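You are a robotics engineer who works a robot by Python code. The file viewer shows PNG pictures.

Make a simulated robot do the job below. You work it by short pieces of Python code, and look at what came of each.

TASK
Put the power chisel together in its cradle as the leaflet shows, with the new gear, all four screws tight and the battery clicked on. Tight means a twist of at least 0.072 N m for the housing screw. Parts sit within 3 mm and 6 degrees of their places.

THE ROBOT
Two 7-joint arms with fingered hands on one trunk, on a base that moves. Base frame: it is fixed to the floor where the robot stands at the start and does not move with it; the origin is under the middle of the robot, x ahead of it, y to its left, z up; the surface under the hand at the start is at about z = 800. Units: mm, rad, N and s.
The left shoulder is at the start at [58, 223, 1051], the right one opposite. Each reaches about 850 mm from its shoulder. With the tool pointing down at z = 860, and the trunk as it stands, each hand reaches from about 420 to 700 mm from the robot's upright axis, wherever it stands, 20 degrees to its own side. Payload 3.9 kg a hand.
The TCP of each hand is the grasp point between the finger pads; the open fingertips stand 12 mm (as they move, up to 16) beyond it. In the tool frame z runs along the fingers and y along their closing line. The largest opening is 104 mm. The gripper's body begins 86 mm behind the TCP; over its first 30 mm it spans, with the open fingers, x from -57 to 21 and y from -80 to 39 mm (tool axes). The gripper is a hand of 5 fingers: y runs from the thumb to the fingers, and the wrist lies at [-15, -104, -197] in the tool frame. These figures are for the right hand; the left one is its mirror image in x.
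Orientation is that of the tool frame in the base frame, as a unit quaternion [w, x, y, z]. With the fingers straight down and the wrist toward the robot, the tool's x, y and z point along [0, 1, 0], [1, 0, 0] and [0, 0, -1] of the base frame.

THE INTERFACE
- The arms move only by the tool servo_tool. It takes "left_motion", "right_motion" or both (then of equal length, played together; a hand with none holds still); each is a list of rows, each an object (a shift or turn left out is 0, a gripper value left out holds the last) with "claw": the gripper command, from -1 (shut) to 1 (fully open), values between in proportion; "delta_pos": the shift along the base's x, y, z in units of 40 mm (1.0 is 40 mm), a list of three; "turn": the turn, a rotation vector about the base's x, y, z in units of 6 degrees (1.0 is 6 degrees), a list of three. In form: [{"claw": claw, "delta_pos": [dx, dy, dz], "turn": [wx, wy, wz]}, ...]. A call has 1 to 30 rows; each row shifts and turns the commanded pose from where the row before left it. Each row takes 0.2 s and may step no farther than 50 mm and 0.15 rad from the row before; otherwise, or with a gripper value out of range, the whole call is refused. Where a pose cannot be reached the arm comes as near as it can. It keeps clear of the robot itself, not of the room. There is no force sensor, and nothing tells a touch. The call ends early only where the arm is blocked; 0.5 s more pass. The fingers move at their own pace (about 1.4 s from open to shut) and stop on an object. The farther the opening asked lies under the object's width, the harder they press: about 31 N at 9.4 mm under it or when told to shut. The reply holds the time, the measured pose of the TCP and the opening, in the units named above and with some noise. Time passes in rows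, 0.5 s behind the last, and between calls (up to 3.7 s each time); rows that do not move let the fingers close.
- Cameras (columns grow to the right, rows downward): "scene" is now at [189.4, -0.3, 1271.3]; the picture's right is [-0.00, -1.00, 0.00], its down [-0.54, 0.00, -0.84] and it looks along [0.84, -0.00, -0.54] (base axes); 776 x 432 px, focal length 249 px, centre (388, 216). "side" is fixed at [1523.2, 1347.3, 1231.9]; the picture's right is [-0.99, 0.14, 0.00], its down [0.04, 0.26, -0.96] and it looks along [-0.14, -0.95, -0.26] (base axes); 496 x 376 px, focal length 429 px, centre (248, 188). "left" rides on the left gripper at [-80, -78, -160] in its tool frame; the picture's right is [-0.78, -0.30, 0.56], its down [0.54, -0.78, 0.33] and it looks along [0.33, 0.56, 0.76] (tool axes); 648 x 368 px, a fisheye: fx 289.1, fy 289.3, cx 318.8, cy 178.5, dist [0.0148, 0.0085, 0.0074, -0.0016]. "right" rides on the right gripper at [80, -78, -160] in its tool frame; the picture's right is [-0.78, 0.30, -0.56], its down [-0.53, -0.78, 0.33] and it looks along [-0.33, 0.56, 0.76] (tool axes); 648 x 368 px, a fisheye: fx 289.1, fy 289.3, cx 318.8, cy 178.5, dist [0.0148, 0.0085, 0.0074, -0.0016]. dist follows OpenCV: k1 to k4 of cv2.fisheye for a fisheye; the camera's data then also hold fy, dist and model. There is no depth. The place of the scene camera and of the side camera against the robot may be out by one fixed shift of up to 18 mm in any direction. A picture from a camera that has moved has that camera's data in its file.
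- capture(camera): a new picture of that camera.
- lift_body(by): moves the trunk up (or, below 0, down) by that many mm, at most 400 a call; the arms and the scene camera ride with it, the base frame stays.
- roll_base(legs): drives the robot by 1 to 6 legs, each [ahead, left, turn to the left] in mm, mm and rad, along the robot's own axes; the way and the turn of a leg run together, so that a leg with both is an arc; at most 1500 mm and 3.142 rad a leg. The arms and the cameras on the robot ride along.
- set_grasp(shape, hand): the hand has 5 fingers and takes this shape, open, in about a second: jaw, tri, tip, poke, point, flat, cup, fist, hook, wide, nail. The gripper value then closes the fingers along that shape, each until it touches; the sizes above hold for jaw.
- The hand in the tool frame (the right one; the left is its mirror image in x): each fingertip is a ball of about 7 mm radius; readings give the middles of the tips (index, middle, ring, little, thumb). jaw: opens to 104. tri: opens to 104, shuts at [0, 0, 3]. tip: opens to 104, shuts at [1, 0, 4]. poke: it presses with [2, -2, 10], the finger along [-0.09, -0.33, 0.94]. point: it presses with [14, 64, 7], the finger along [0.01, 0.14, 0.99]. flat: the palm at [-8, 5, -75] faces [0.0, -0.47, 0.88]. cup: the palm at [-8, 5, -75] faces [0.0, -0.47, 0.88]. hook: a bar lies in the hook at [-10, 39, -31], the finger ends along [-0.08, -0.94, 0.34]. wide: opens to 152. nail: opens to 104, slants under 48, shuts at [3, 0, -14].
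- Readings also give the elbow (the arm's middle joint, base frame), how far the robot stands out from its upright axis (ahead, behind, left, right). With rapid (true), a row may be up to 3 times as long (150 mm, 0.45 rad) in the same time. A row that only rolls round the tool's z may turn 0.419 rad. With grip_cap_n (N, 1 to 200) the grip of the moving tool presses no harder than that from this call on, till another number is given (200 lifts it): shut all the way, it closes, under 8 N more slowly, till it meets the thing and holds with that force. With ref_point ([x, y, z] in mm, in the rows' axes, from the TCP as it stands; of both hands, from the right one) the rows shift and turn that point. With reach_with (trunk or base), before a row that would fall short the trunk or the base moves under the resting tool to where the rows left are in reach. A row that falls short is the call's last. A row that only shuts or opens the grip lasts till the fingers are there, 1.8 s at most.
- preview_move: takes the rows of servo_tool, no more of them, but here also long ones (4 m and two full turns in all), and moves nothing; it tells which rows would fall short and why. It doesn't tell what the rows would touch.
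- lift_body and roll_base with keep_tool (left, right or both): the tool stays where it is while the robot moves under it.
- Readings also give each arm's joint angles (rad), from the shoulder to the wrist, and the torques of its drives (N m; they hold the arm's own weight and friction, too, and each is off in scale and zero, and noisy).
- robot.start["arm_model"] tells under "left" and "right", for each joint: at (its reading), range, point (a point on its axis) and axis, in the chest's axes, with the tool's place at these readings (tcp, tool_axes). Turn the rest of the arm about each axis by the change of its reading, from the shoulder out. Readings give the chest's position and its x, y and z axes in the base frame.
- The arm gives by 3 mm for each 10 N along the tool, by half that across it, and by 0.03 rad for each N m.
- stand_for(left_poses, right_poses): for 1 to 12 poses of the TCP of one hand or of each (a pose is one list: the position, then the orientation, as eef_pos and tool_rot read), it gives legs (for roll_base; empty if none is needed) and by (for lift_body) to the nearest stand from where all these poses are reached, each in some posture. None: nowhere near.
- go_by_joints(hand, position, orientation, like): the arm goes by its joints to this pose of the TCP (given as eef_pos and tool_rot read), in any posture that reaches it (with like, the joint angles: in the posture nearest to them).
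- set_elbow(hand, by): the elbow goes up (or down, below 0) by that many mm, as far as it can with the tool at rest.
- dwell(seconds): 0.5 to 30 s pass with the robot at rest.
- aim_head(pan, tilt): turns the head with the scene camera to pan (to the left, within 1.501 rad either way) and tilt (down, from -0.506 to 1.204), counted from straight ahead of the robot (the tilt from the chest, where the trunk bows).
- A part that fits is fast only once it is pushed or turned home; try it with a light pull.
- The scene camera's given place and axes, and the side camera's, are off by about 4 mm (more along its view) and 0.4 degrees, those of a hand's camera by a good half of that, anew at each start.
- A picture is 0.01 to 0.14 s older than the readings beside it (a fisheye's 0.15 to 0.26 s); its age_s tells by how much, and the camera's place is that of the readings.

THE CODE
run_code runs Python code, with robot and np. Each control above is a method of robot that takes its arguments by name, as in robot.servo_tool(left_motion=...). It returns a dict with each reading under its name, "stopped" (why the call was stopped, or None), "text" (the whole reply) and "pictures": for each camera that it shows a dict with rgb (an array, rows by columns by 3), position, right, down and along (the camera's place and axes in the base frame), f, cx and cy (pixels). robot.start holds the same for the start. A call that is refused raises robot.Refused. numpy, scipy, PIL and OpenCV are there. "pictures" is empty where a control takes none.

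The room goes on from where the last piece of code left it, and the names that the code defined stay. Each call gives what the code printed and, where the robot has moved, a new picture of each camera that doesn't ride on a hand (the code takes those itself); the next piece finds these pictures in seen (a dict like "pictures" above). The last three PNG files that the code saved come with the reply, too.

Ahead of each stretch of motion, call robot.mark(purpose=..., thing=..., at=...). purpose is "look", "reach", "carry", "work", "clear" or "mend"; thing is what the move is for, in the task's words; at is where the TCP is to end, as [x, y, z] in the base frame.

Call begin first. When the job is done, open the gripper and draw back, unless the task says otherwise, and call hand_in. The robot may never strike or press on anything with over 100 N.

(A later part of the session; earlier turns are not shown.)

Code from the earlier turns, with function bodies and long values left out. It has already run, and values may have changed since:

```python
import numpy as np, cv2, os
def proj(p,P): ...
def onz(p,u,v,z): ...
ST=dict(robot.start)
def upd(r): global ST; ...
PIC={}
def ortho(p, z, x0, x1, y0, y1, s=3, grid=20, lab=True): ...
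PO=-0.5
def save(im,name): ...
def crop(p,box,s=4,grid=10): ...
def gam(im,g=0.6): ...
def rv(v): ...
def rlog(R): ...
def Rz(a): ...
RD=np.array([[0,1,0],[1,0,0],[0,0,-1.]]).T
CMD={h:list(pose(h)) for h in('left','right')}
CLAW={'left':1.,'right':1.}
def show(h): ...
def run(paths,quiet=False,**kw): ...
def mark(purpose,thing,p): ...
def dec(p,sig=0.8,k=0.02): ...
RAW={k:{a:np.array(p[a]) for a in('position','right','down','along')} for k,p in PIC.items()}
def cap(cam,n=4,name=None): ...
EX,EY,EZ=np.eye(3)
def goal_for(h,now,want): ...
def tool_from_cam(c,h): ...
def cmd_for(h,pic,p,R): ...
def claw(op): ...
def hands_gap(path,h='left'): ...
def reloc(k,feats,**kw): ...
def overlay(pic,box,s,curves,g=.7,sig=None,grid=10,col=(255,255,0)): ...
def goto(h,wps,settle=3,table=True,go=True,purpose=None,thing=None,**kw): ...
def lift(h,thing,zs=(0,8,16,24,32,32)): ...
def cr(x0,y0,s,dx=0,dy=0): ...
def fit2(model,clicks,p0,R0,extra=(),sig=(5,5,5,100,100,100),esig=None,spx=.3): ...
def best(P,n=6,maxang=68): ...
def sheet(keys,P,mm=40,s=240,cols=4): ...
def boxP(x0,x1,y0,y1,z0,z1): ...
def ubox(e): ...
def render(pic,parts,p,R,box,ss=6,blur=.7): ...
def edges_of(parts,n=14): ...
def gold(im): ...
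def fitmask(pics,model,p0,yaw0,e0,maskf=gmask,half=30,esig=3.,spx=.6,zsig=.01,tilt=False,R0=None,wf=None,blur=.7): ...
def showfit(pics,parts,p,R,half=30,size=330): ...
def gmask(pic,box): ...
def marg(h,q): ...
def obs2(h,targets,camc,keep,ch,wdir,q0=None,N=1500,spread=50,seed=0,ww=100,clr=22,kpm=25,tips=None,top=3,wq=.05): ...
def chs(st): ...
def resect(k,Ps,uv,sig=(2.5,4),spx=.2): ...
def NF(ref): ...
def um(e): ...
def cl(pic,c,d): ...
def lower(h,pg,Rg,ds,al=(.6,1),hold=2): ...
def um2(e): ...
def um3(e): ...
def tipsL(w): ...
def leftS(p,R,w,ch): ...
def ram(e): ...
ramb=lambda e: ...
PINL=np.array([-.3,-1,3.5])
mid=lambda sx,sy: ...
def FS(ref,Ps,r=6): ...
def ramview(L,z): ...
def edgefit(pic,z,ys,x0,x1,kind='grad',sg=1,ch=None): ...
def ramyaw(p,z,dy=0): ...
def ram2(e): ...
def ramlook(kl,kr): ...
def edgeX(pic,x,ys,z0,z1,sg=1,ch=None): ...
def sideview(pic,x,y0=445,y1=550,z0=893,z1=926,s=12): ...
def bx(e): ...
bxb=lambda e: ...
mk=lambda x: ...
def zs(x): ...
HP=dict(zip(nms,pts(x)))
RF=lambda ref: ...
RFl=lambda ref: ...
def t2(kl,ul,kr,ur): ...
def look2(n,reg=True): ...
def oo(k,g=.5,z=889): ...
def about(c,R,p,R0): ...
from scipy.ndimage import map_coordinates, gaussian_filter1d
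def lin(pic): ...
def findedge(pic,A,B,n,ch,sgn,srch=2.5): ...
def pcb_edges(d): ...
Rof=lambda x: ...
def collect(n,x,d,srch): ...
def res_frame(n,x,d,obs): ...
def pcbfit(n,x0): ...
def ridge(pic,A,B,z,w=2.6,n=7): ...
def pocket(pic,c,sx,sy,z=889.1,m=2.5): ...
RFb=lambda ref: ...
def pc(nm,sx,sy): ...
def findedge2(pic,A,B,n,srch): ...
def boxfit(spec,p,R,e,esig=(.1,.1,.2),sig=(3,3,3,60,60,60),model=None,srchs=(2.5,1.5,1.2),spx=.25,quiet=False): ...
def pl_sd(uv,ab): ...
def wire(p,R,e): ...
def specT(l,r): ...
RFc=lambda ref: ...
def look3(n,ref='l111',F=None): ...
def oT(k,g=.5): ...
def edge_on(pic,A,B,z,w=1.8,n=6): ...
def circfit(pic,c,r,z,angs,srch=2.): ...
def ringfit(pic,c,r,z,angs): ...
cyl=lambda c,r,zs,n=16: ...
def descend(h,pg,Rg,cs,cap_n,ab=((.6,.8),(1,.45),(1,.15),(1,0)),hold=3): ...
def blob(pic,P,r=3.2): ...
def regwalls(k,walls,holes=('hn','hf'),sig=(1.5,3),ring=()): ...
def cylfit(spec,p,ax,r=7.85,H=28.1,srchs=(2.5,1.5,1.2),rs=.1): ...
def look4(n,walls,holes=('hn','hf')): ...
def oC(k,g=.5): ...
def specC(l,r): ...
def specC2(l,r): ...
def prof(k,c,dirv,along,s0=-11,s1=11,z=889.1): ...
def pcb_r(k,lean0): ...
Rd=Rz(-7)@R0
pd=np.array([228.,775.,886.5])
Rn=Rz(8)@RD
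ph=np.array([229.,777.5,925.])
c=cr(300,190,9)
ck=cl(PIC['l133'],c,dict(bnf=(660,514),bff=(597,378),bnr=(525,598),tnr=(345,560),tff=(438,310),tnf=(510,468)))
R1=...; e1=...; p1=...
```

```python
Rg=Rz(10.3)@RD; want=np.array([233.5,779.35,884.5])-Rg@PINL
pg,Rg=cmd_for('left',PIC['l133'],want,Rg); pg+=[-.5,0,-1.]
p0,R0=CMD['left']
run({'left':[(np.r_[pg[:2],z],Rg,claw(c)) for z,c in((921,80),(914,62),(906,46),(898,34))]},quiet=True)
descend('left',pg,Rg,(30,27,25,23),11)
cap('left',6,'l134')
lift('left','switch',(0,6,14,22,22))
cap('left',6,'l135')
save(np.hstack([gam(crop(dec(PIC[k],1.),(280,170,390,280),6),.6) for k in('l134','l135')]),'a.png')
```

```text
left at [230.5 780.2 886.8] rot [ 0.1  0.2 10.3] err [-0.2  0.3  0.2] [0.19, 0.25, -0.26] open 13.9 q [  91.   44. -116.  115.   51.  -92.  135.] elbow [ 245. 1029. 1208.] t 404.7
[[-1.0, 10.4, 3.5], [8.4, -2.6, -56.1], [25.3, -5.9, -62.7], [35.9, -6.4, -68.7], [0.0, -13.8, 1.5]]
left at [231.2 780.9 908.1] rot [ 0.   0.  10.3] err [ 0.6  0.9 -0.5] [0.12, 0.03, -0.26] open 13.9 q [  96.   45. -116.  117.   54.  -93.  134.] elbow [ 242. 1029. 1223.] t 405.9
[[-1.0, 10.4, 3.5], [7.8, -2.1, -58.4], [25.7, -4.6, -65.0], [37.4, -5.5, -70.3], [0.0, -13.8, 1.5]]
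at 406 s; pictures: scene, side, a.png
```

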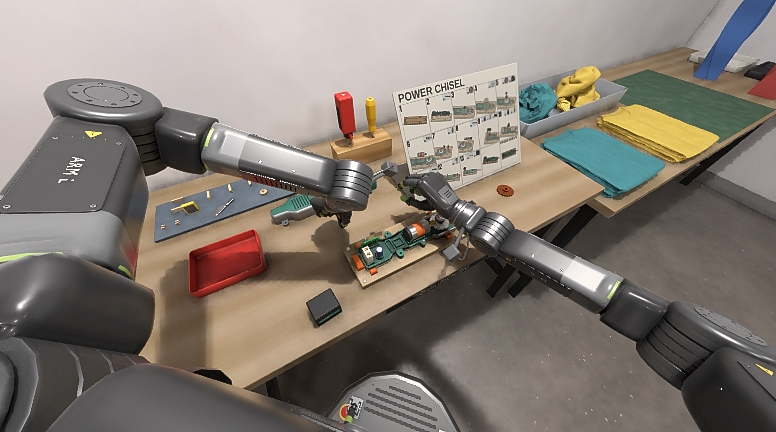

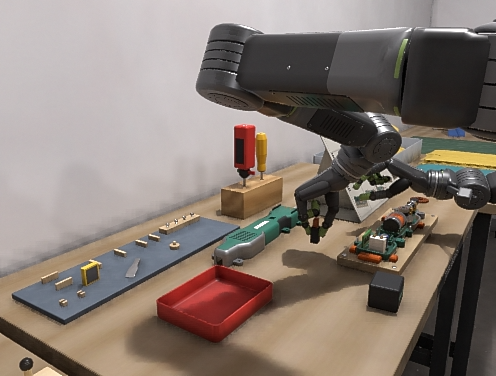

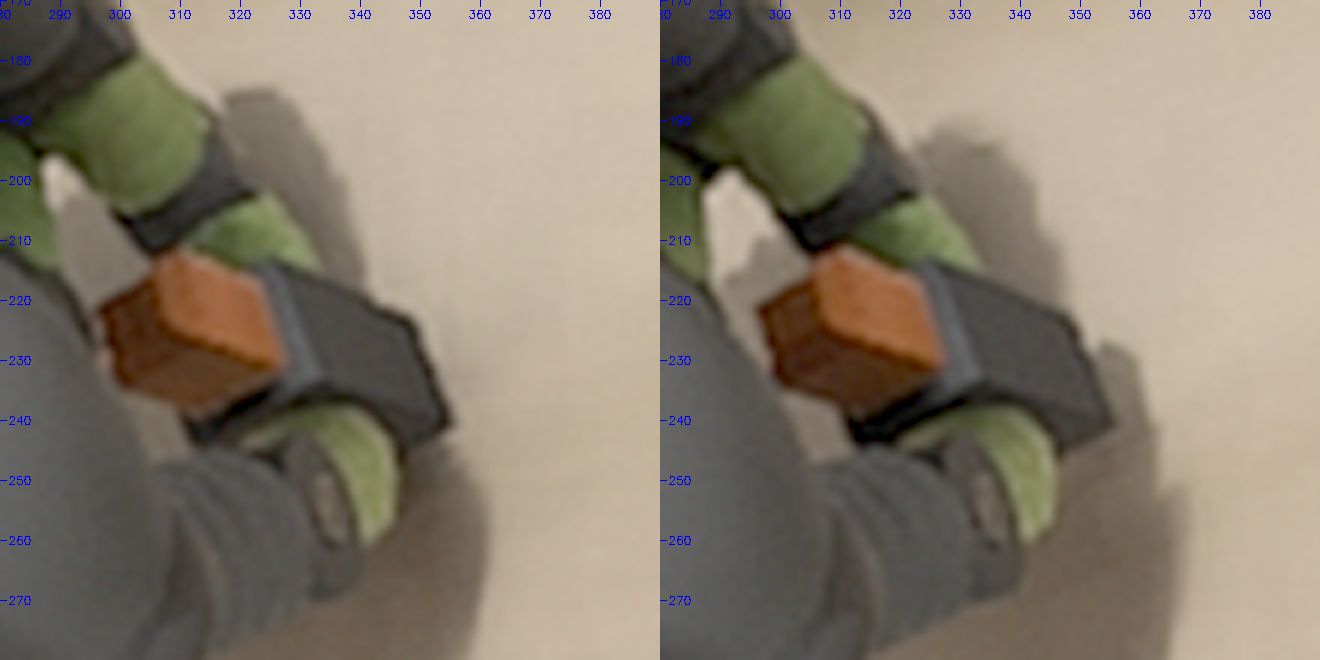

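```python
p0,R0=CMD['left']; Rpl=Rz(.7)@RD
ppl=np.array([116.3,680.8,920.3])
wps=[(p0+[-15,-15,38],R0,-1),(ppl+[12,14,34],Rpl,-1),(ppl+[0,0,24],Rpl,-1),(ppl,Rpl,-1)]
path=goto('left',wps,settle=4,go=False); print(hands_gap(path,'left'),[p[0].round(0).tolist() for p in path])
mark('carry','switch',ppl); run({'left':path})
cap('left',6,'l136');cap('right',8,'r136')
save(overlay(PIC['l136'],(290,190,420,310),8,[np.array(list(HP.values()))],col=(255,0,0),g=.55),'a.png')
save(overlay(PIC['r136'],(90,220,200,350),8,[np.array(list(HP.values()))],col=(255,0,0),g=.5),'b.png'); print(ST['left_fingertips'],tool_from_cam(PIC['l136'],'left')[0])
```

```text
left 12 rows; ik err 0.0 q [  94.   22. -111.  113.   60.  -99.  140.] {'cradle': (17.0, 0, 7), 'works': (7.0, 0, 7), 'table': (46.0, 0, 0)}
gap between the arms 30
30 [[227.0, 776.0, 918.0], [216.0, 766.0, 937.0], [196.0, 749.0, 948.0], [171.0, 729.0, 950.0], [147.0, 710.0, 952.0], [126.0, 691.0, 947.0], [117.0, 682.0, 930.0], [116.0, 681.0, 920.0], [116.0, 681.0, 920.0], [116.0, 681.0, 920.0], [116.0, 681.0, 920.0], [116.0, 681.0, 920.0]]
left at [116.6 680.4 920.2] rot [0.3 0.  0.6] err [ 0.3 -0.4 -0.1] [0.26, 0.01, -0.08] open 14.3 q [  92.   22. -110.  113.   59. -100.  139.] elbow [ 207.  907. 1217.] t 408.8
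[[-0.8, 12.3, 4.4], [7.8, -2.1, -58.4], [25.7, -4.6, -65.0], [37.4, -5.5, -70.3], [0.0, -13.8, 1.5]] [116.8 681.3 920. ]
at 409 s; pictures: scene, side, a.png, b.png
```

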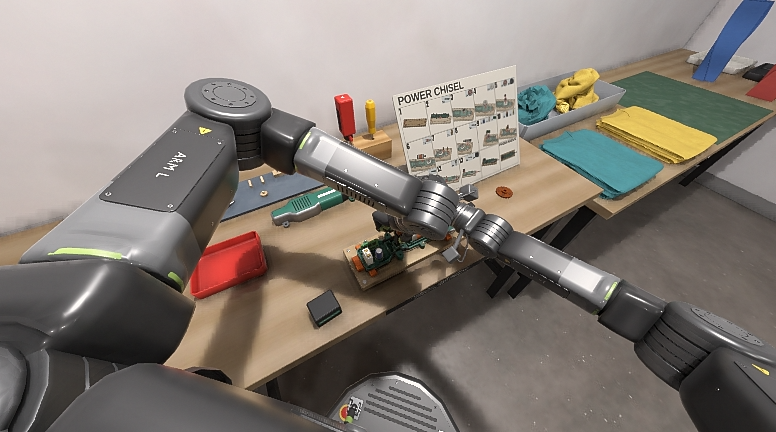

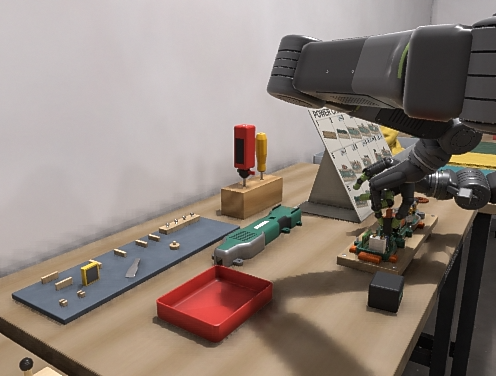

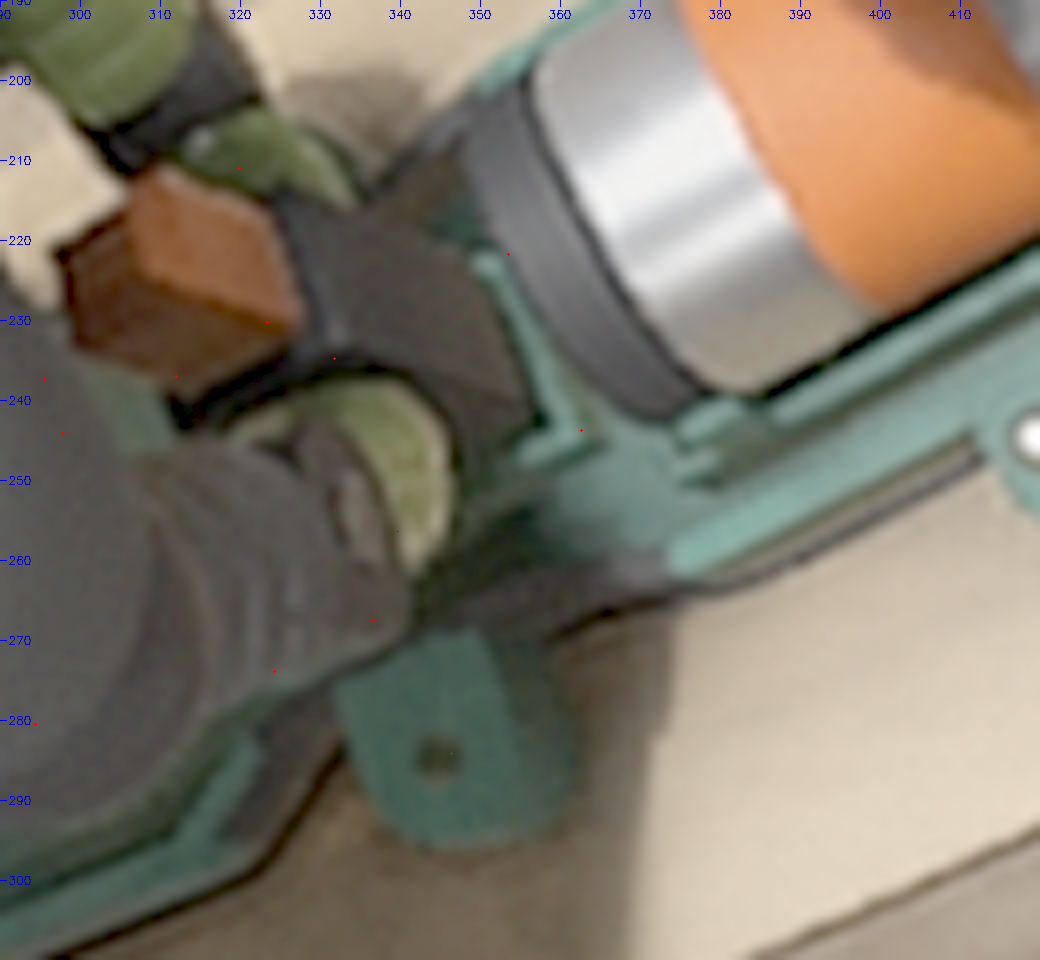

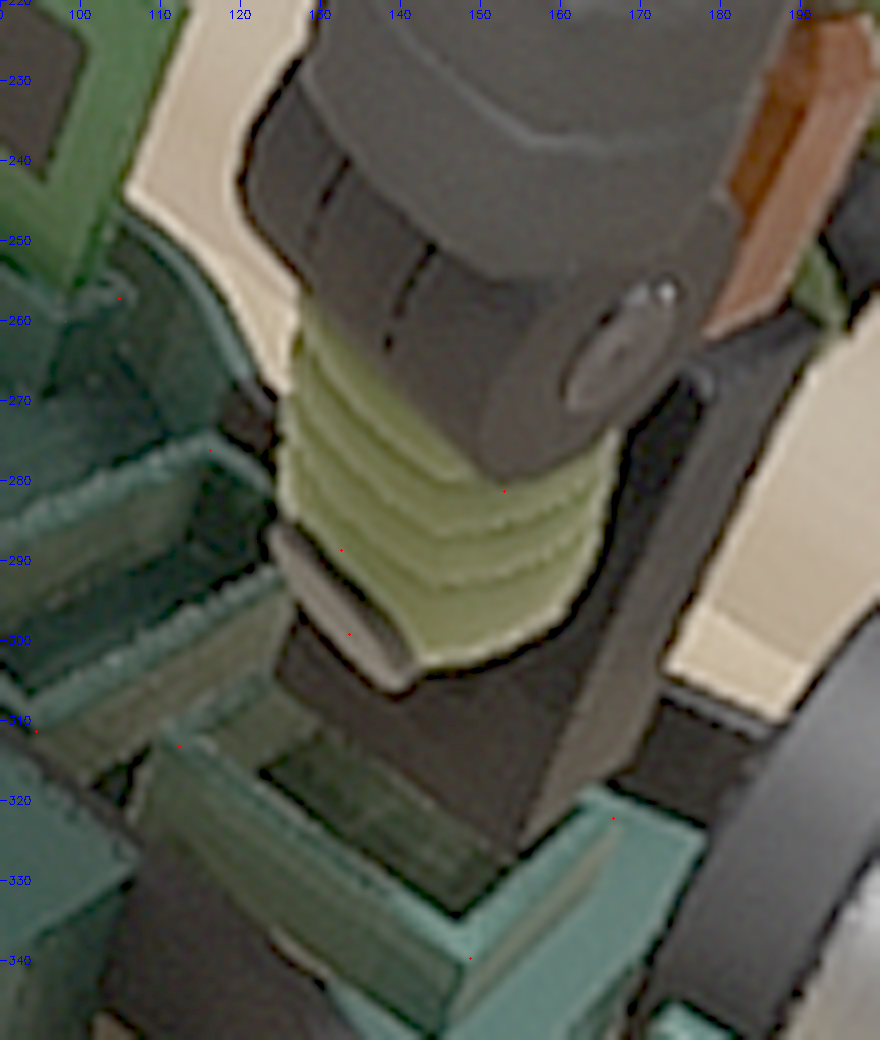

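```python
cR=cr(90,220,8); cL=cr(290,190,8)
def regR(k):
    for a in('position','right','down','along'): PIC[k][a]=PIC['r131'][a].copy()
    RAW.pop(k,None)
    regwalls(k,[('sw_nf','sw_nr',.15,.85),('fil_nf','fil_ff',.1,.6),('fil_nr','fil_fr',.1,.85),('sw_nf','sw_ff',.1,.4)],('hn',),sig=(.6,1.5))
regR('r136')
resect('l136',[HP['hn'],HP['sw_nf'],HP['sw_ff'],[82,629,900.6]],cL([(438,757),(566,437),(490,262),(1038,437)]),sig=(1.5,3),spx=.4)
ck=cl(PIC['r136'],cR,dict(bnr=(272,682),bnf=(516,856),bff=(630,762),tnf=(707,385),tff=(830,325)))
ck+=cl(PIC['l136'],cL,dict(bnf=(532,412),bff=(470,262),tnr=(182,430),tff=(283,190)))
pS,RS,e=fit2(bx,ck,np.array([116,680,894.]),Rz(0),extra=(15.6,17.3,33.2),esig=(.3,.3,.4),spx=.4,sig=(5,5,3,100,100,200))
def specS(l,r): return {r:[('bnf','tnf',.1,.85),('bff','tff',.3,.9),('bnf','bnr',.15,.85),('bnf','bff',.3,.8),('bnr','tnr',.03,.12)],l:[('bnf','bff',.15,.85),('tnr','bnr',.02,.1),('tff','bff',.05,.3)]}
pS2,RS2,e2=boxfit(specS('l136','r136'),pS,RS,e,esig=(.3,.3,.4),srchs=(1.,1.))
save(np.hstack([overlay(PIC['l136'],(295,200,385,280),8,wire(pS2,RS2,e2)+[np.array(list(HP.values()))],col=(255,0,0),g=.5),overlay(PIC['r136'],(110,255,200,347),7,wire(pS2,RS2,e2)+[np.array(list(HP.values()))],col=(255,0,0),g=.5)[:640]]),'a.png')
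print(tool_from_cam(PIC['l136'],'left')[0])
```

```text
regwalls r136 15 rms 0.23 last [-0.   0.1  0.1 -0.2  0.2 -0.5]
resect [-0.9 -1.7  0.7 -0.1  0.1 -3.8] [[-0.3, -0.1], [-0.2, -0.2], [0.3, -0.2], [0.3, 0.8]]
fit [115.62, 678.13, 895.17] turn [-0.3  0.3 -1.5] extra [15.05, 16.94, 32.74] sd [0.36, 0.19, 0.34] [0.4 0.8 0.7] rms [0.17, 0.71, 0.37, 0.35, 0.19, 0.27, 0.66, 1.31, 0.9]
box [111.17, 676.88, 897.21] rot [-2.7, 10.1, -1.1] size [14.15, 17.09, 32.75] sd [0.84, 0.31, 0.57] [0.5, 1.7, 0.5] res [0.0, 0.1, -0.1, -0.7, -0.1, -1.0, -0.6, 0.6]
[116.2 679.3 920.6]
at 409 s; pictures: a.png
```

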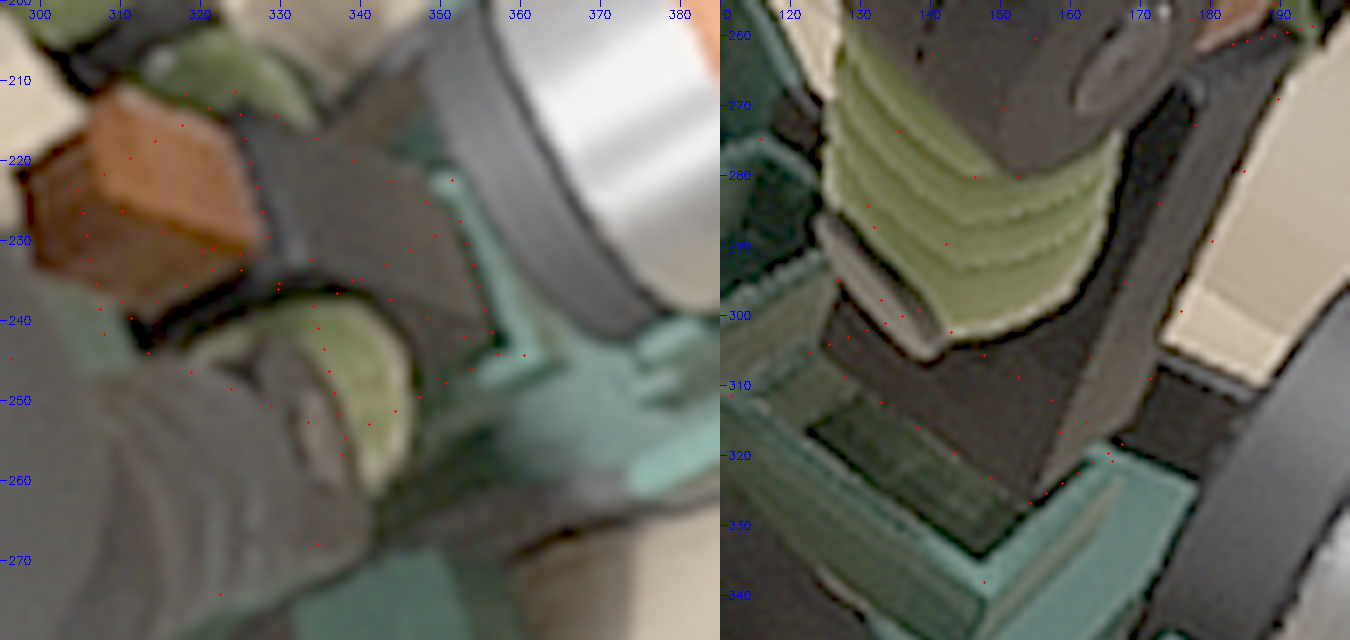

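```python
g,Rg2=goal_for('left',(pS,RS),(np.array([115.7,680.5,890.7]),Rz(.7))); print(g)
p0,R0=CMD['left']; mark('carry','switch',g-[0,0,9.7])
run({'left':[(np.r_[p0[:2]+(g-p0)[:2]*a,p0[2]+(g-p0)[2]*b],rv(a*rlog(Rg2@R0.T))@R0,-1) for a,b in((.7,.05),(1,.25),(1,.6),(1,.9),(1,1),(1,1))]})
cap('left',6,'l137');cap('right',10,'r137'); regR('r137')
RFs=lambda ref:[(PIC[ref],np.array(P,float),EY,EX,r) for P,r in((HP['hn'],6),([78,692,891],7),([88,700,891],6),([82,629,900.6],6),([80,632,891],7),([93,661,891],6),([99,655,893],6),([99,650,893],6),([84,722,891],6),([88,712,891],6))]
reloc('l137',RFs('l136'),sig=(1.5,3)); print(tool_from_cam(PIC['l137'],'left')[0],ST['left_fingertips'])
save(np.hstack([overlay(PIC['l137'],(320,205,375,262),12,[np.array(list(HP.values()))],col=(255,0,0),g=.45),overlay(PIC['r137'],(105,280,185,356),9,[np.array(list(HP.values()))],col=(255,0,0),g=.45)]),'a.png')
```

```text
[116.1 683.1 915.8]
left at [117.7 682.8 915.6] rot [ 0.5 -0.6  2.7] err [ 1.6 -0.3 -0.2] [0.24, -0.28, -0.19] open 14.3 q [  91.   21. -110.  112.   59. -101.  141.] elbow [ 203.  902. 1210.] t 410.2
regwalls r137 14 rms 0.16 last [ 0.   0.1  0.  -0.3  0.3 -0.7]
localize 10 of 10 med 0.18 max 0.36 shift [-1.1 -1.6  0.6] mrad [ 0.2  1.  -2.6]
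[116.7 681.6 916.1] [[-0.8, 12.3, 4.4], [7.8, -2.1, -58.4], [25.7, -4.6, -65.0], [37.4, -5.5, -70.3], [0.0, -13.8, 1.5]]
at 410 s; pictures: scene, side, a.png
```

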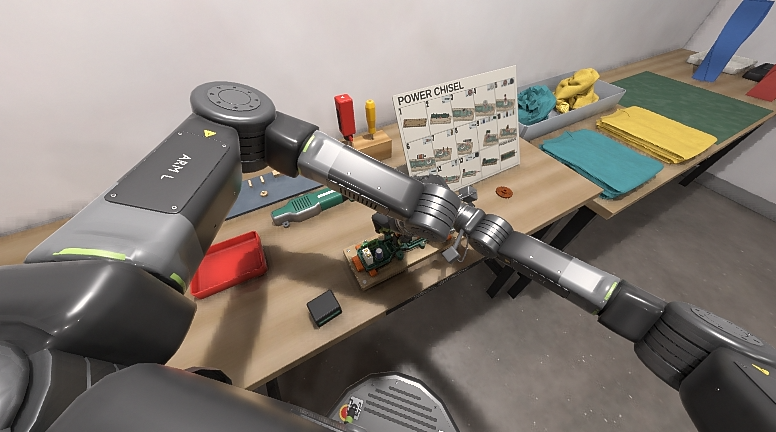

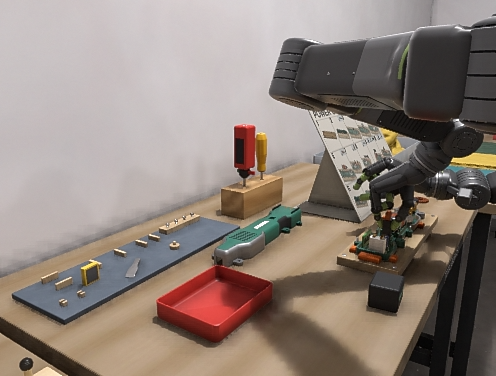

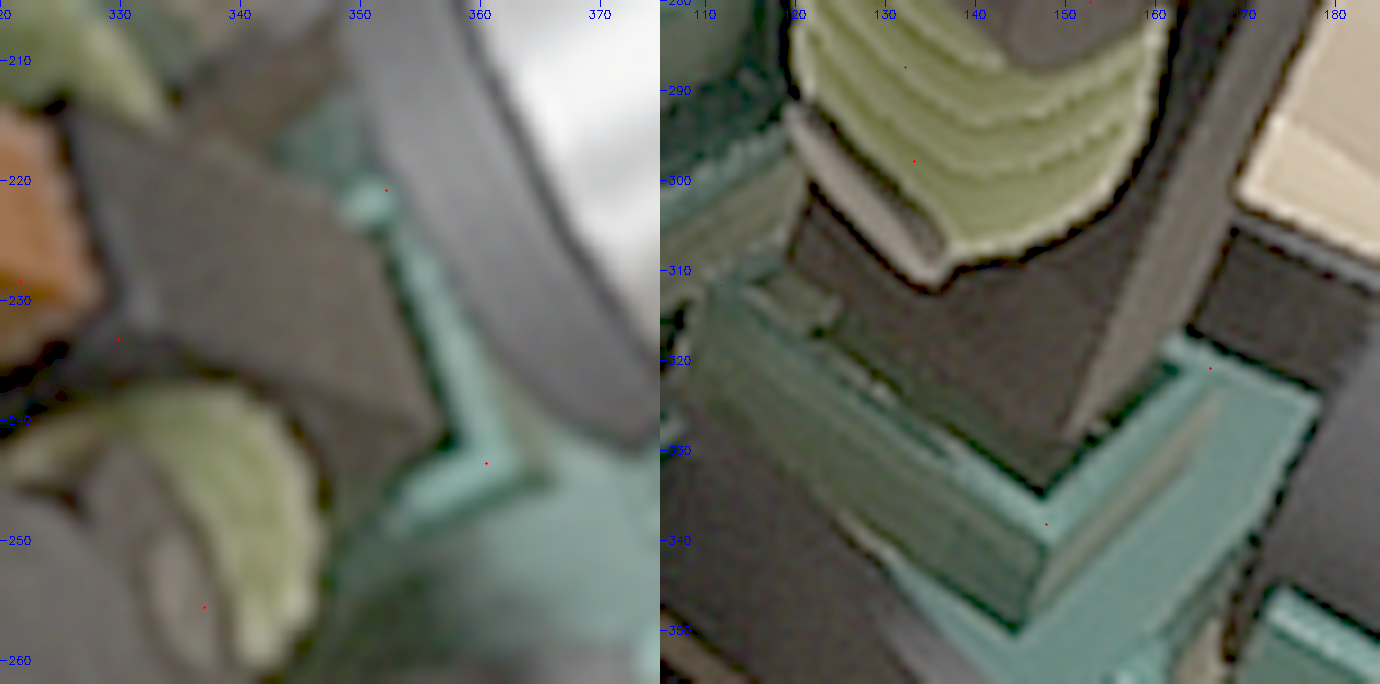

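```python
cR=cr(105,280,9,660); cL=cr(320,205,12)
print(t2('l137',cL([(437,425)])[0],'r137',cR([(1062,441)])[0]))
print(t2('l137',cL([(460,446)])[0],'r137',cR([(1043,498)])[0]))
print(onz(PIC['r137'],*cR([(783,262)])[0],890.7),onz(PIC['r137'],*cR([(1183,325)])[0],890.7),onz(PIC['r137'],*cR([(1062,441)])[0],890.7))
def oS(k,g=.45): return gam(ortho(dec(PIC[k],.8 if k[0]=='r' else 1.),889.1,102,130,666,696,s=18,grid=5),g)
save(np.hstack([oS('l137'),oS('r137')]),'a.png')
```

```text
(array([109. , 671.4, 892. ]), [array([-0.5,  0.1]), array([0.4, 0.6])])
(array([108.2, 671.3, 888.8]), [array([ 0.1, -0. ]), array([-0.1, -0.1])])
[108.9 689.1 890.7] [125.1 672.6 890.7] [110.7 672.2 890.7]
at 410 s; pictures: a.png
```

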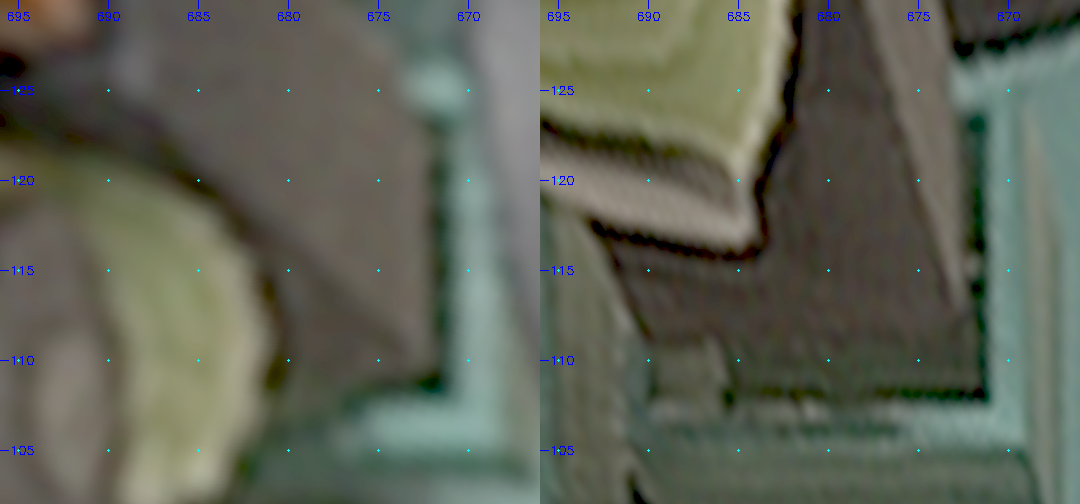

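```python
p0,R0=CMD['left']; dl=np.array([-.35,.25,0])
run({'left':[(p0+dl+[0,0,z],R0,-1) for z in(-.4,-1.2,-2.2,-3.2,-4.2,-4.8)]})
cap('left',6,'l138');cap('right',10,'r138'); regR('r138'); reloc('l138',RFs('l136'),sig=(1.5,3)); print(tool_from_cam(PIC['l138'],'left')[0],CMD['left'][0],ST['left_fingertips'])
save(np.hstack([oS('l138'),oS('r138')]),'a.png')
```

```text
left at [117.3 682.1 913.9] rot [ 0.4 -0.7  2.7] err [ 1.5 -1.2  2.9] [0.2, -0.39, -0.19] open 14.3 q [  91.   21. -111.  112.   59. -101.  142.] elbow [ 202.  899. 1216.] t 411.7
regwalls r138 16 rms 0.16 last [-0.   0.1  0.1 -0.3  0.3 -0.7]
localize 10 of 10 med 0.17 max 0.97 shift [-1.2 -0.6 -0.4] mrad [-0.4  1.4 -3.5]
[115.9 681.6 913.4] [115.8 683.3 911. ] [[-0.8, 12.3, 4.4], [7.8, -2.1, -58.4], [25.7, -4.6, -65.0], [37.4, -5.5, -70.3], [-0.2, -13.1, 1.0]]
at 412 s; pictures: scene, side, a.png
```

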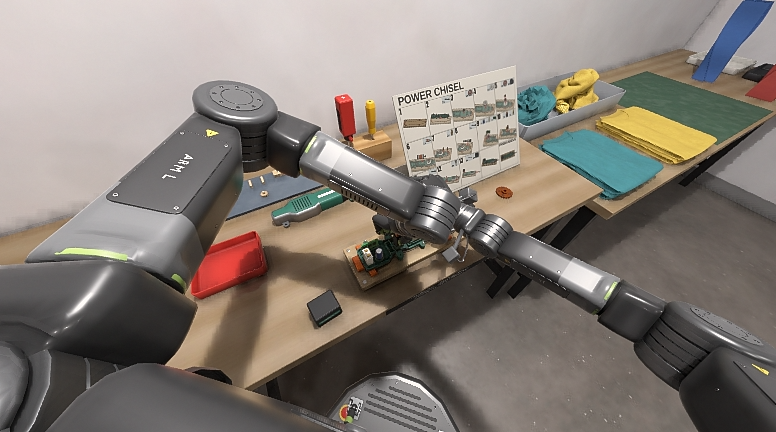

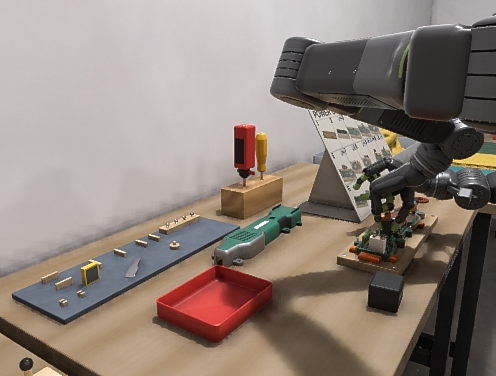

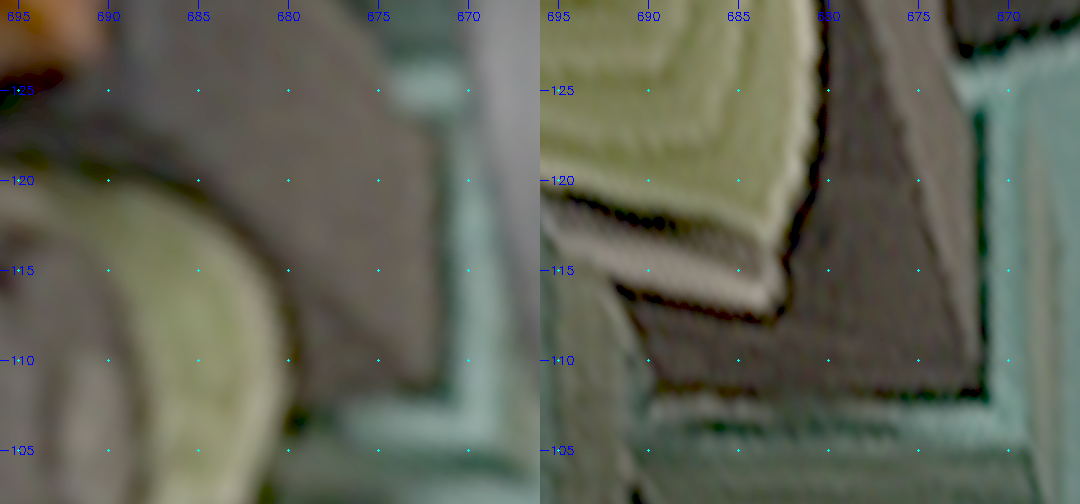

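```python
def flow(a,b,pts,r=5):
    A=PIC[a]['rgb'].astype(np.float32).mean(2); B=PIC[b]['rgb'].astype(np.float32).mean(2); out=[]
    up=lambda im,u,v,w:cv2.resize(cv2.getRectSubPix(im,(2*w+1,2*w+1),(u-.5,v-.5)),None,fx=8,fy=8,interpolation=cv2.INTER_CUBIC)
    for u,v,du,dv in pts:
        res=cv2.matchTemplate(up(B,u+du,v+dv,r+3),up(A,u,v,r),cv2.TM_CCOEFF_NORMED); j,i=np.unravel_index(res.argmax(),res.shape); out.append((du+i/8-3,dv+j/8-3,round(float(res.max()),2)))
    return out
print(flow('l137','l138',[(301,222,0,0),(309,213,0,0),(326,230,0,0),(313,242,0,0),(338,240,0,0)]))
print(flow('r137','r138',[(194,226,-3,4),(175,265,-3,4),(183,262,-3,4),(135,309,-3,4)]))
for P in([108,671.7,922],[115,680,937]): print(proj(PIC['r138'],np.array(P)+[-.7,0,-2.7])-proj(PIC['r137'],np.array(P,float)))
save(np.vstack([np.hstack([overlay(PIC[k],(290,200,370,265),8,[],g=.45) for k in('l137','l138')]),np.hstack([overlay(PIC[k],(105,215,212,345),6,[],g=.45)[:,:640] for k in('r137','r138')])]),'a.png')
```

```text
[(np.float64(-1.0), np.float64(-1.0), 1.0), (np.float64(-0.625), np.float64(-1.0), 0.98), (np.float64(-0.875), np.float64(-0.875), 0.99), (np.float64(-1.0), np.float64(-0.625), 0.99), (np.float64(-0.5), np.float64(-0.625), 1.0)]
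[(np.float64(-1.25), np.float64(3.875), 0.95), (np.float64(-1.5), np.float64(3.625), 0.99), (np.float64(-1.375), np.float64(3.875), 0.97), (np.float64(-1.375), np.float64(4.625), 0.99)]
[-2.6  5.7]
[-2.8  5.7]
at 412 s; pictures: a.png
```

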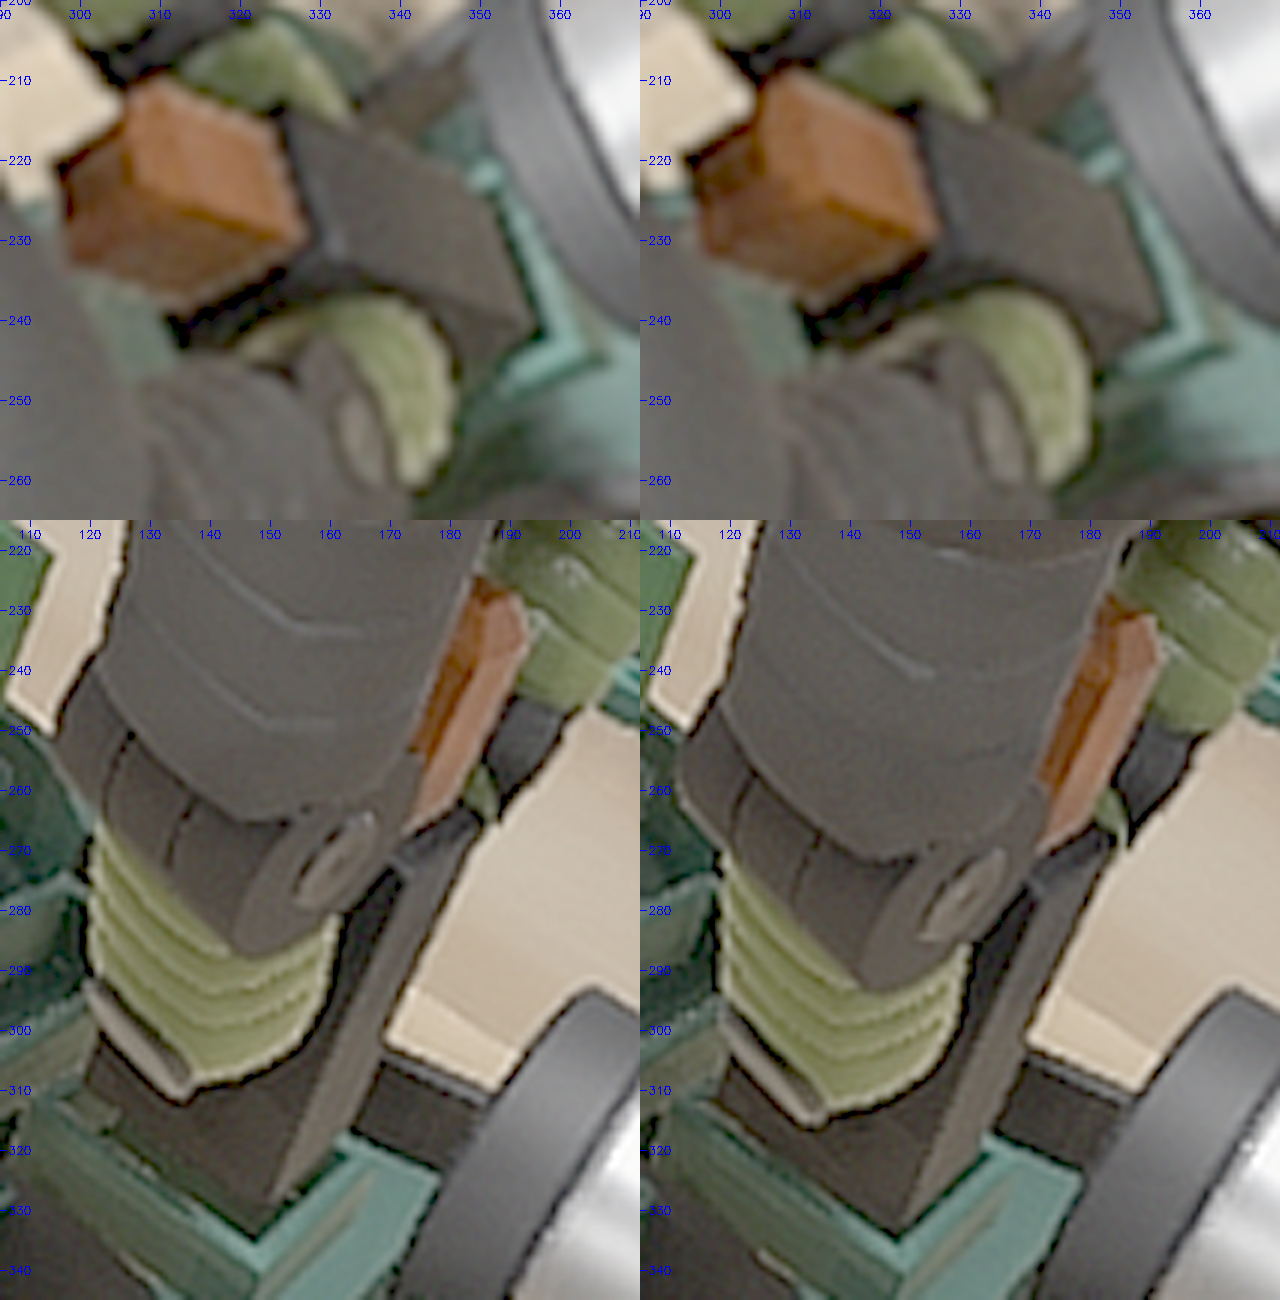

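```python
p0,R0=CMD['left']; dl=np.array([-.55,-.25,0]); R1=Rz(1.)@R0
run({'left':[(p0+[0,0,2.5],R0,-1),(p0+[0,0,5],R0,-1),(p0+dl+[0,0,6],R1,-1)]+[(p0+dl+[0,0,z],R1,-1) for z in(5,3.8,2.6,1.4,.2,-.4)]})
cap('left',6,'l139');cap('right',10,'r139'); regR('r139'); reloc('l139',RFs('l136'),sig=(1.5,3)); print(tool_from_cam(PIC['l139'],'left')[0],CMD['left'][0],ST['left_fingertips'])
save(np.hstack([oS('l139'),oS('r139')]),'a.png')
```

```text
left at [115.1 682.7 913.3] rot [ 0.5 -0.6  3.7] err [-0.2 -0.4  2.7] [0.24, -0.28, -0.16] open 14.4 q [  91.   21. -110.  111.   60. -101.  142.] elbow [ 204.  899. 1212.] t 413.7
regwalls r139 13 rms 0.14 last [-0.   0.1  0.1 -0.4  0.2 -0.6]
localize 10 of 10 med 0.24 max 0.78 shift [-1.2 -1.5  1.2] mrad [ 0.8  0.9 -5.1]
[115.3 680.9 913.9] [115.2 683.1 910.6] [[-0.8, 12.3, 4.4], [7.8, -2.1, -58.4], [25.7, -4.6, -65.0], [37.4, -5.5, -70.3], [-0.2, -13.1, 1.0]]
at 414 s; pictures: scene, side, a.png
```

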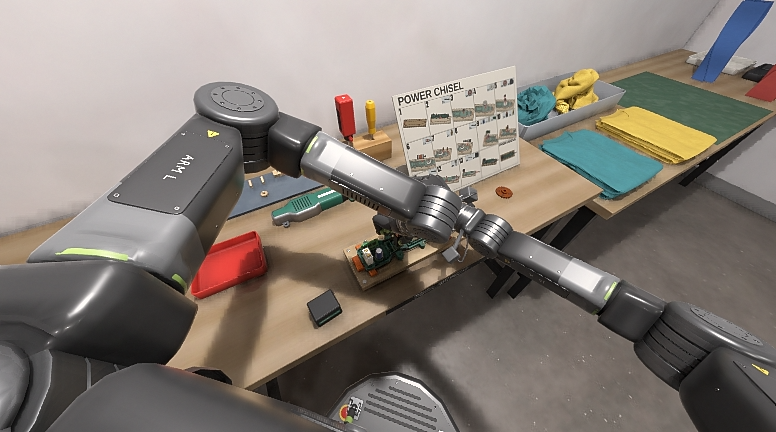

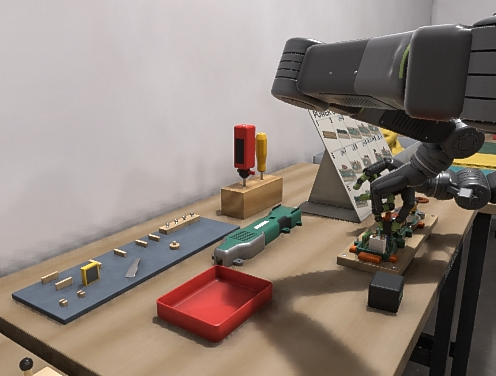

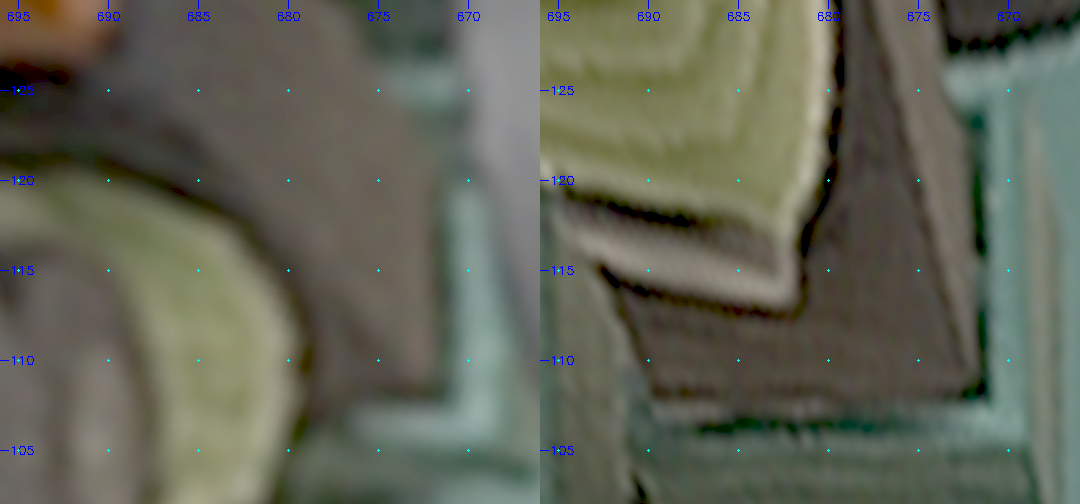

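```python
print(flow('l137','l139',[(301,222,0,0),(309,213,0,0),(326,230,0,0),(313,242,0,0),(338,240,0,0)]))
print(flow('r138','r139',[(190,232,0,0),(170,274,0,0),(178,268,0,0),(132,313,0,0),(148,338,0,0)]))
def lineprof(k,A,B,wd,z=889.1):
    A=np.array(A,float);B=np.array(B,float); L=np.linalg.norm(B-A); t=(B-A)/L; nn=np.array([-t[1],t[0]]); s=np.arange(0,L+.01,.4); im=lin(PIC[k]); vs=[]
    for w in np.linspace(-wd,wd,7):
        uv=proj(PIC[k],np.c_[A+s[:,None]*t+w*nn,np.full(len(s),z)])+PO; vs.append(np.stack([map_coordinates(im[...,j],[uv[:,1],uv[:,0]],order=3) for j in range(3)],-1))
    v=np.mean(vs,0)*1000; P=A+s[:,None]*t; ax=np.abs(t).argmax(); print(k,' '.join('%.1f:%d/%d'%(p[ax],c[0],c[1]) for p,c in zip(P,v)))
for k in('r138','r139','l138','l139'): lineprof(k,(104,674),(110,674),1.2)
for k in('r138','r139','l138','l139'): lineprof(k,(112,667.6),(112,674),1.5)
save(np.hstack([overlay(PIC[k],(105,295,135,325),20,[],g=.4) for k in('r128','r139')]),'a.png')
```

```text
[(np.float64(-0.125), np.float64(-3.0), 0.95), (np.float64(-1.875), np.float64(-2.75), 0.9), (np.float64(-0.625), np.float64(-2.875), 0.99), (np.float64(-1.125), np.float64(-1.75), 0.97), (np.float64(-1.0), np.float64(-1.25), 1.0)]
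[(np.float64(2.25), np.float64(2.25), 0.89), (np.float64(2.0), np.float64(1.125), 0.97), (np.float64(0.75), np.float64(1.75), 0.96), (np.float64(1.5), np.float64(0.875), 0.99), (np.float64(0.0), np.float64(-0.125), 0.98)]
r138 104.0:5/9 104.4:4/10 104.8:5/12 105.2:6/17 105.6:8/24 106.0:11/31 106.4:13/34 106.8:11/30 107.2:6/17 107.6:1/6 108.0:0/2 108.4:0/1 108.8:1/1 109.2:1/1 109.6:2/1 110.0:1/1
r139 104.0:4/8 104.4:4/9 104.8:5/11 105.2:6/14 105.6:6/16 106.0:6/16 106.4:5/15 106.8:6/14 107.2:5/10 107.6:3/5 108.0:2/3 108.4:2/2 108.8:3/2 109.2:3/2 109.6:3/2 110.0:3/2
l138 104.0:4/13 104.4:5/15 104.8:6/19 105.2:9/25 105.6:12/32 106.0:16/38 106.4:18/40 106.8:16/35 107.2:12/25 107.6:8/15 108.0:5/8 108.4:3/5 108.8:3/3 109.2:3/3 109.6:4/3 110.0:4/3
l139 104.0:6/13 104.4:7/15 104.8:8/17 105.2:10/22 105.6:14/27 106.0:17/31 106.4:18/30 106.8:15/25 107.2:11/16 107.6:6/9 108.0:4/5 108.4:4/4 108.8:4/3 109.2:5/4 109.6:6/4 110.0:7/5
r138 667.6:19/28 668.0:24/34 668.4:24/37 668.8:19/36 669.2:14/38 669.6:15/45 670.0:17/50 670.4:16/43 670.8:7/21 671.2:1/4 671.6:1/3 672.0:5/5 672.4:6/5 672.8:4/3 673.2:2/2 673.6:2/1 674.0:2/1
r139 667.6:19/30 668.0:25/36 668.4:24/38 668.8:18/36 669.2:14/38 669.6:15/46 670.0:16/50 670.4:15/43 670.8:8/23 671.2:2/7 671.6:1/3 672.0:5/5 672.4:8/7 672.8:6/5 673.2:4/3 673.6:3/2 674.0:3/2
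l138 667.6:16/26 668.0:22/38 668.4:28/52 668.8:33/63 669.2:33/67 669.6:29/60 670.0:21/46 670.4:14/30 670.8:8/17 671.2:6/10 671.6:6/8 672.0:7/7 672.4:9/8 672.8:10/8 673.2:10/8 673.6:10/8 674.0:9/7
l139 667.6:16/30 668.0:21/43 668.4:28/59 668.8:34/72 669.2:35/76 669.6:32/70 670.0:25/55 670.4:17/37 670.8:11/22 671.2:7/13 671.6:7/10 672.0:9/10 672.4:12/10 672.8:13/10 673.2:14/10 673.6:13/10 674.0:12/9
at 414 s; pictures: a.png
```

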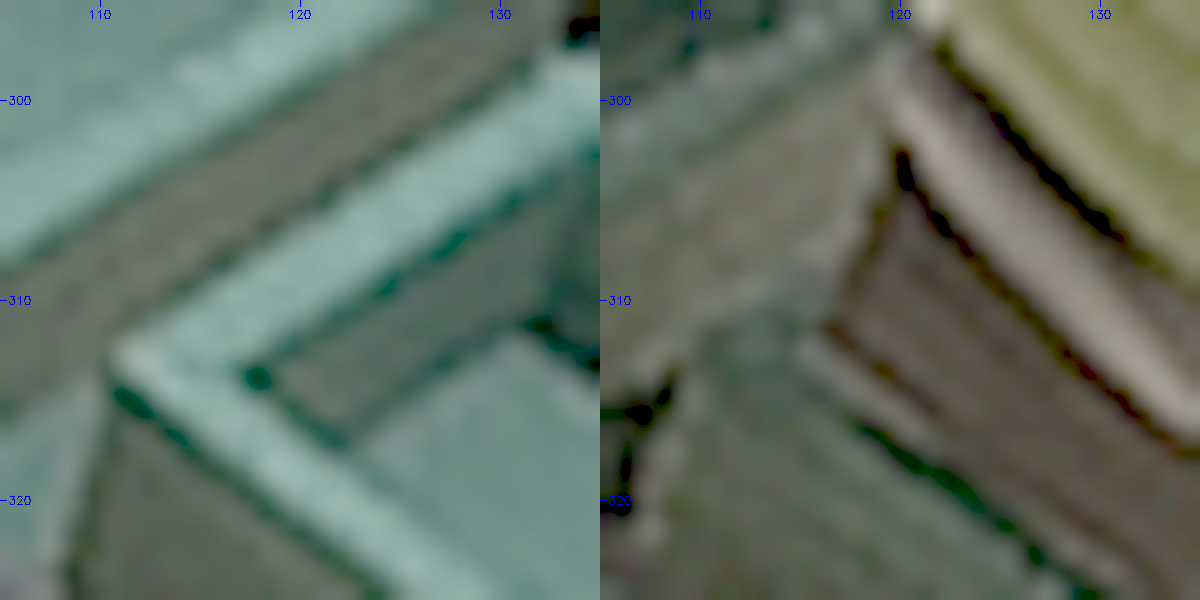

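```python
p0,R0=CMD['left']; cc=np.array([108,689.5,889.1-3])
p1,R1=about(cc,rv(np.radians([2,1.5,0])),p0,R0)
run({'left':[(p0+[0.1,-.3,1.3],R0,-1),(p1+[.2,-.4,2.4],R1,-1),(p1+[.4,-.9,2.8],R1,-1),(p1+[.6,-1.4,2.8],R1,-1),(p1+[.6,-1.6,2.],R1,-1),(p1+[.5,-1.4,.6],R1,-1),(p1+[.4,-1.2,-.6],R1,-1)]})
cap('left',6,'l140');cap('right',10,'r140'); regR('r140'); reloc('l140',RFs('l136'),sig=(1.5,3)); print(tool_from_cam(PIC['l140'],'left')[0],CMD['left'][0],ST['left_fingertips'])
save(np.hstack([oS('l140'),oS('r140')]),'a.png')
```

```text
left at [117.  680.8 912.1] rot [2.3 0.7 3.7] err [ 0.7 -0.3  2.5] [0.03, -0.4, -0.16] open 13.0 q [  91.   21. -110.  109.   61. -101.  140.] elbow [ 204.  899. 1212.] t 415.2
regwalls r140 13 rms 0.71 last [-0.   0.   0.1 -0.1  0.2 -0.4]
localize 10 of 10 med 0.36 max 1.01 shift [-2.3 -1.3  1.9] mrad [ 0.7  1.2 -3.3]
[117.2 679.9 913.6] [116.3 681.  909.6] [[-1.5, 11.3, 4.7], [7.8, -2.1, -58.4], [25.7, -4.6, -65.0], [37.4, -5.5, -70.3], [1.0, -12.7, 1.8]]
at 415 s; pictures: scene, side, a.png
```

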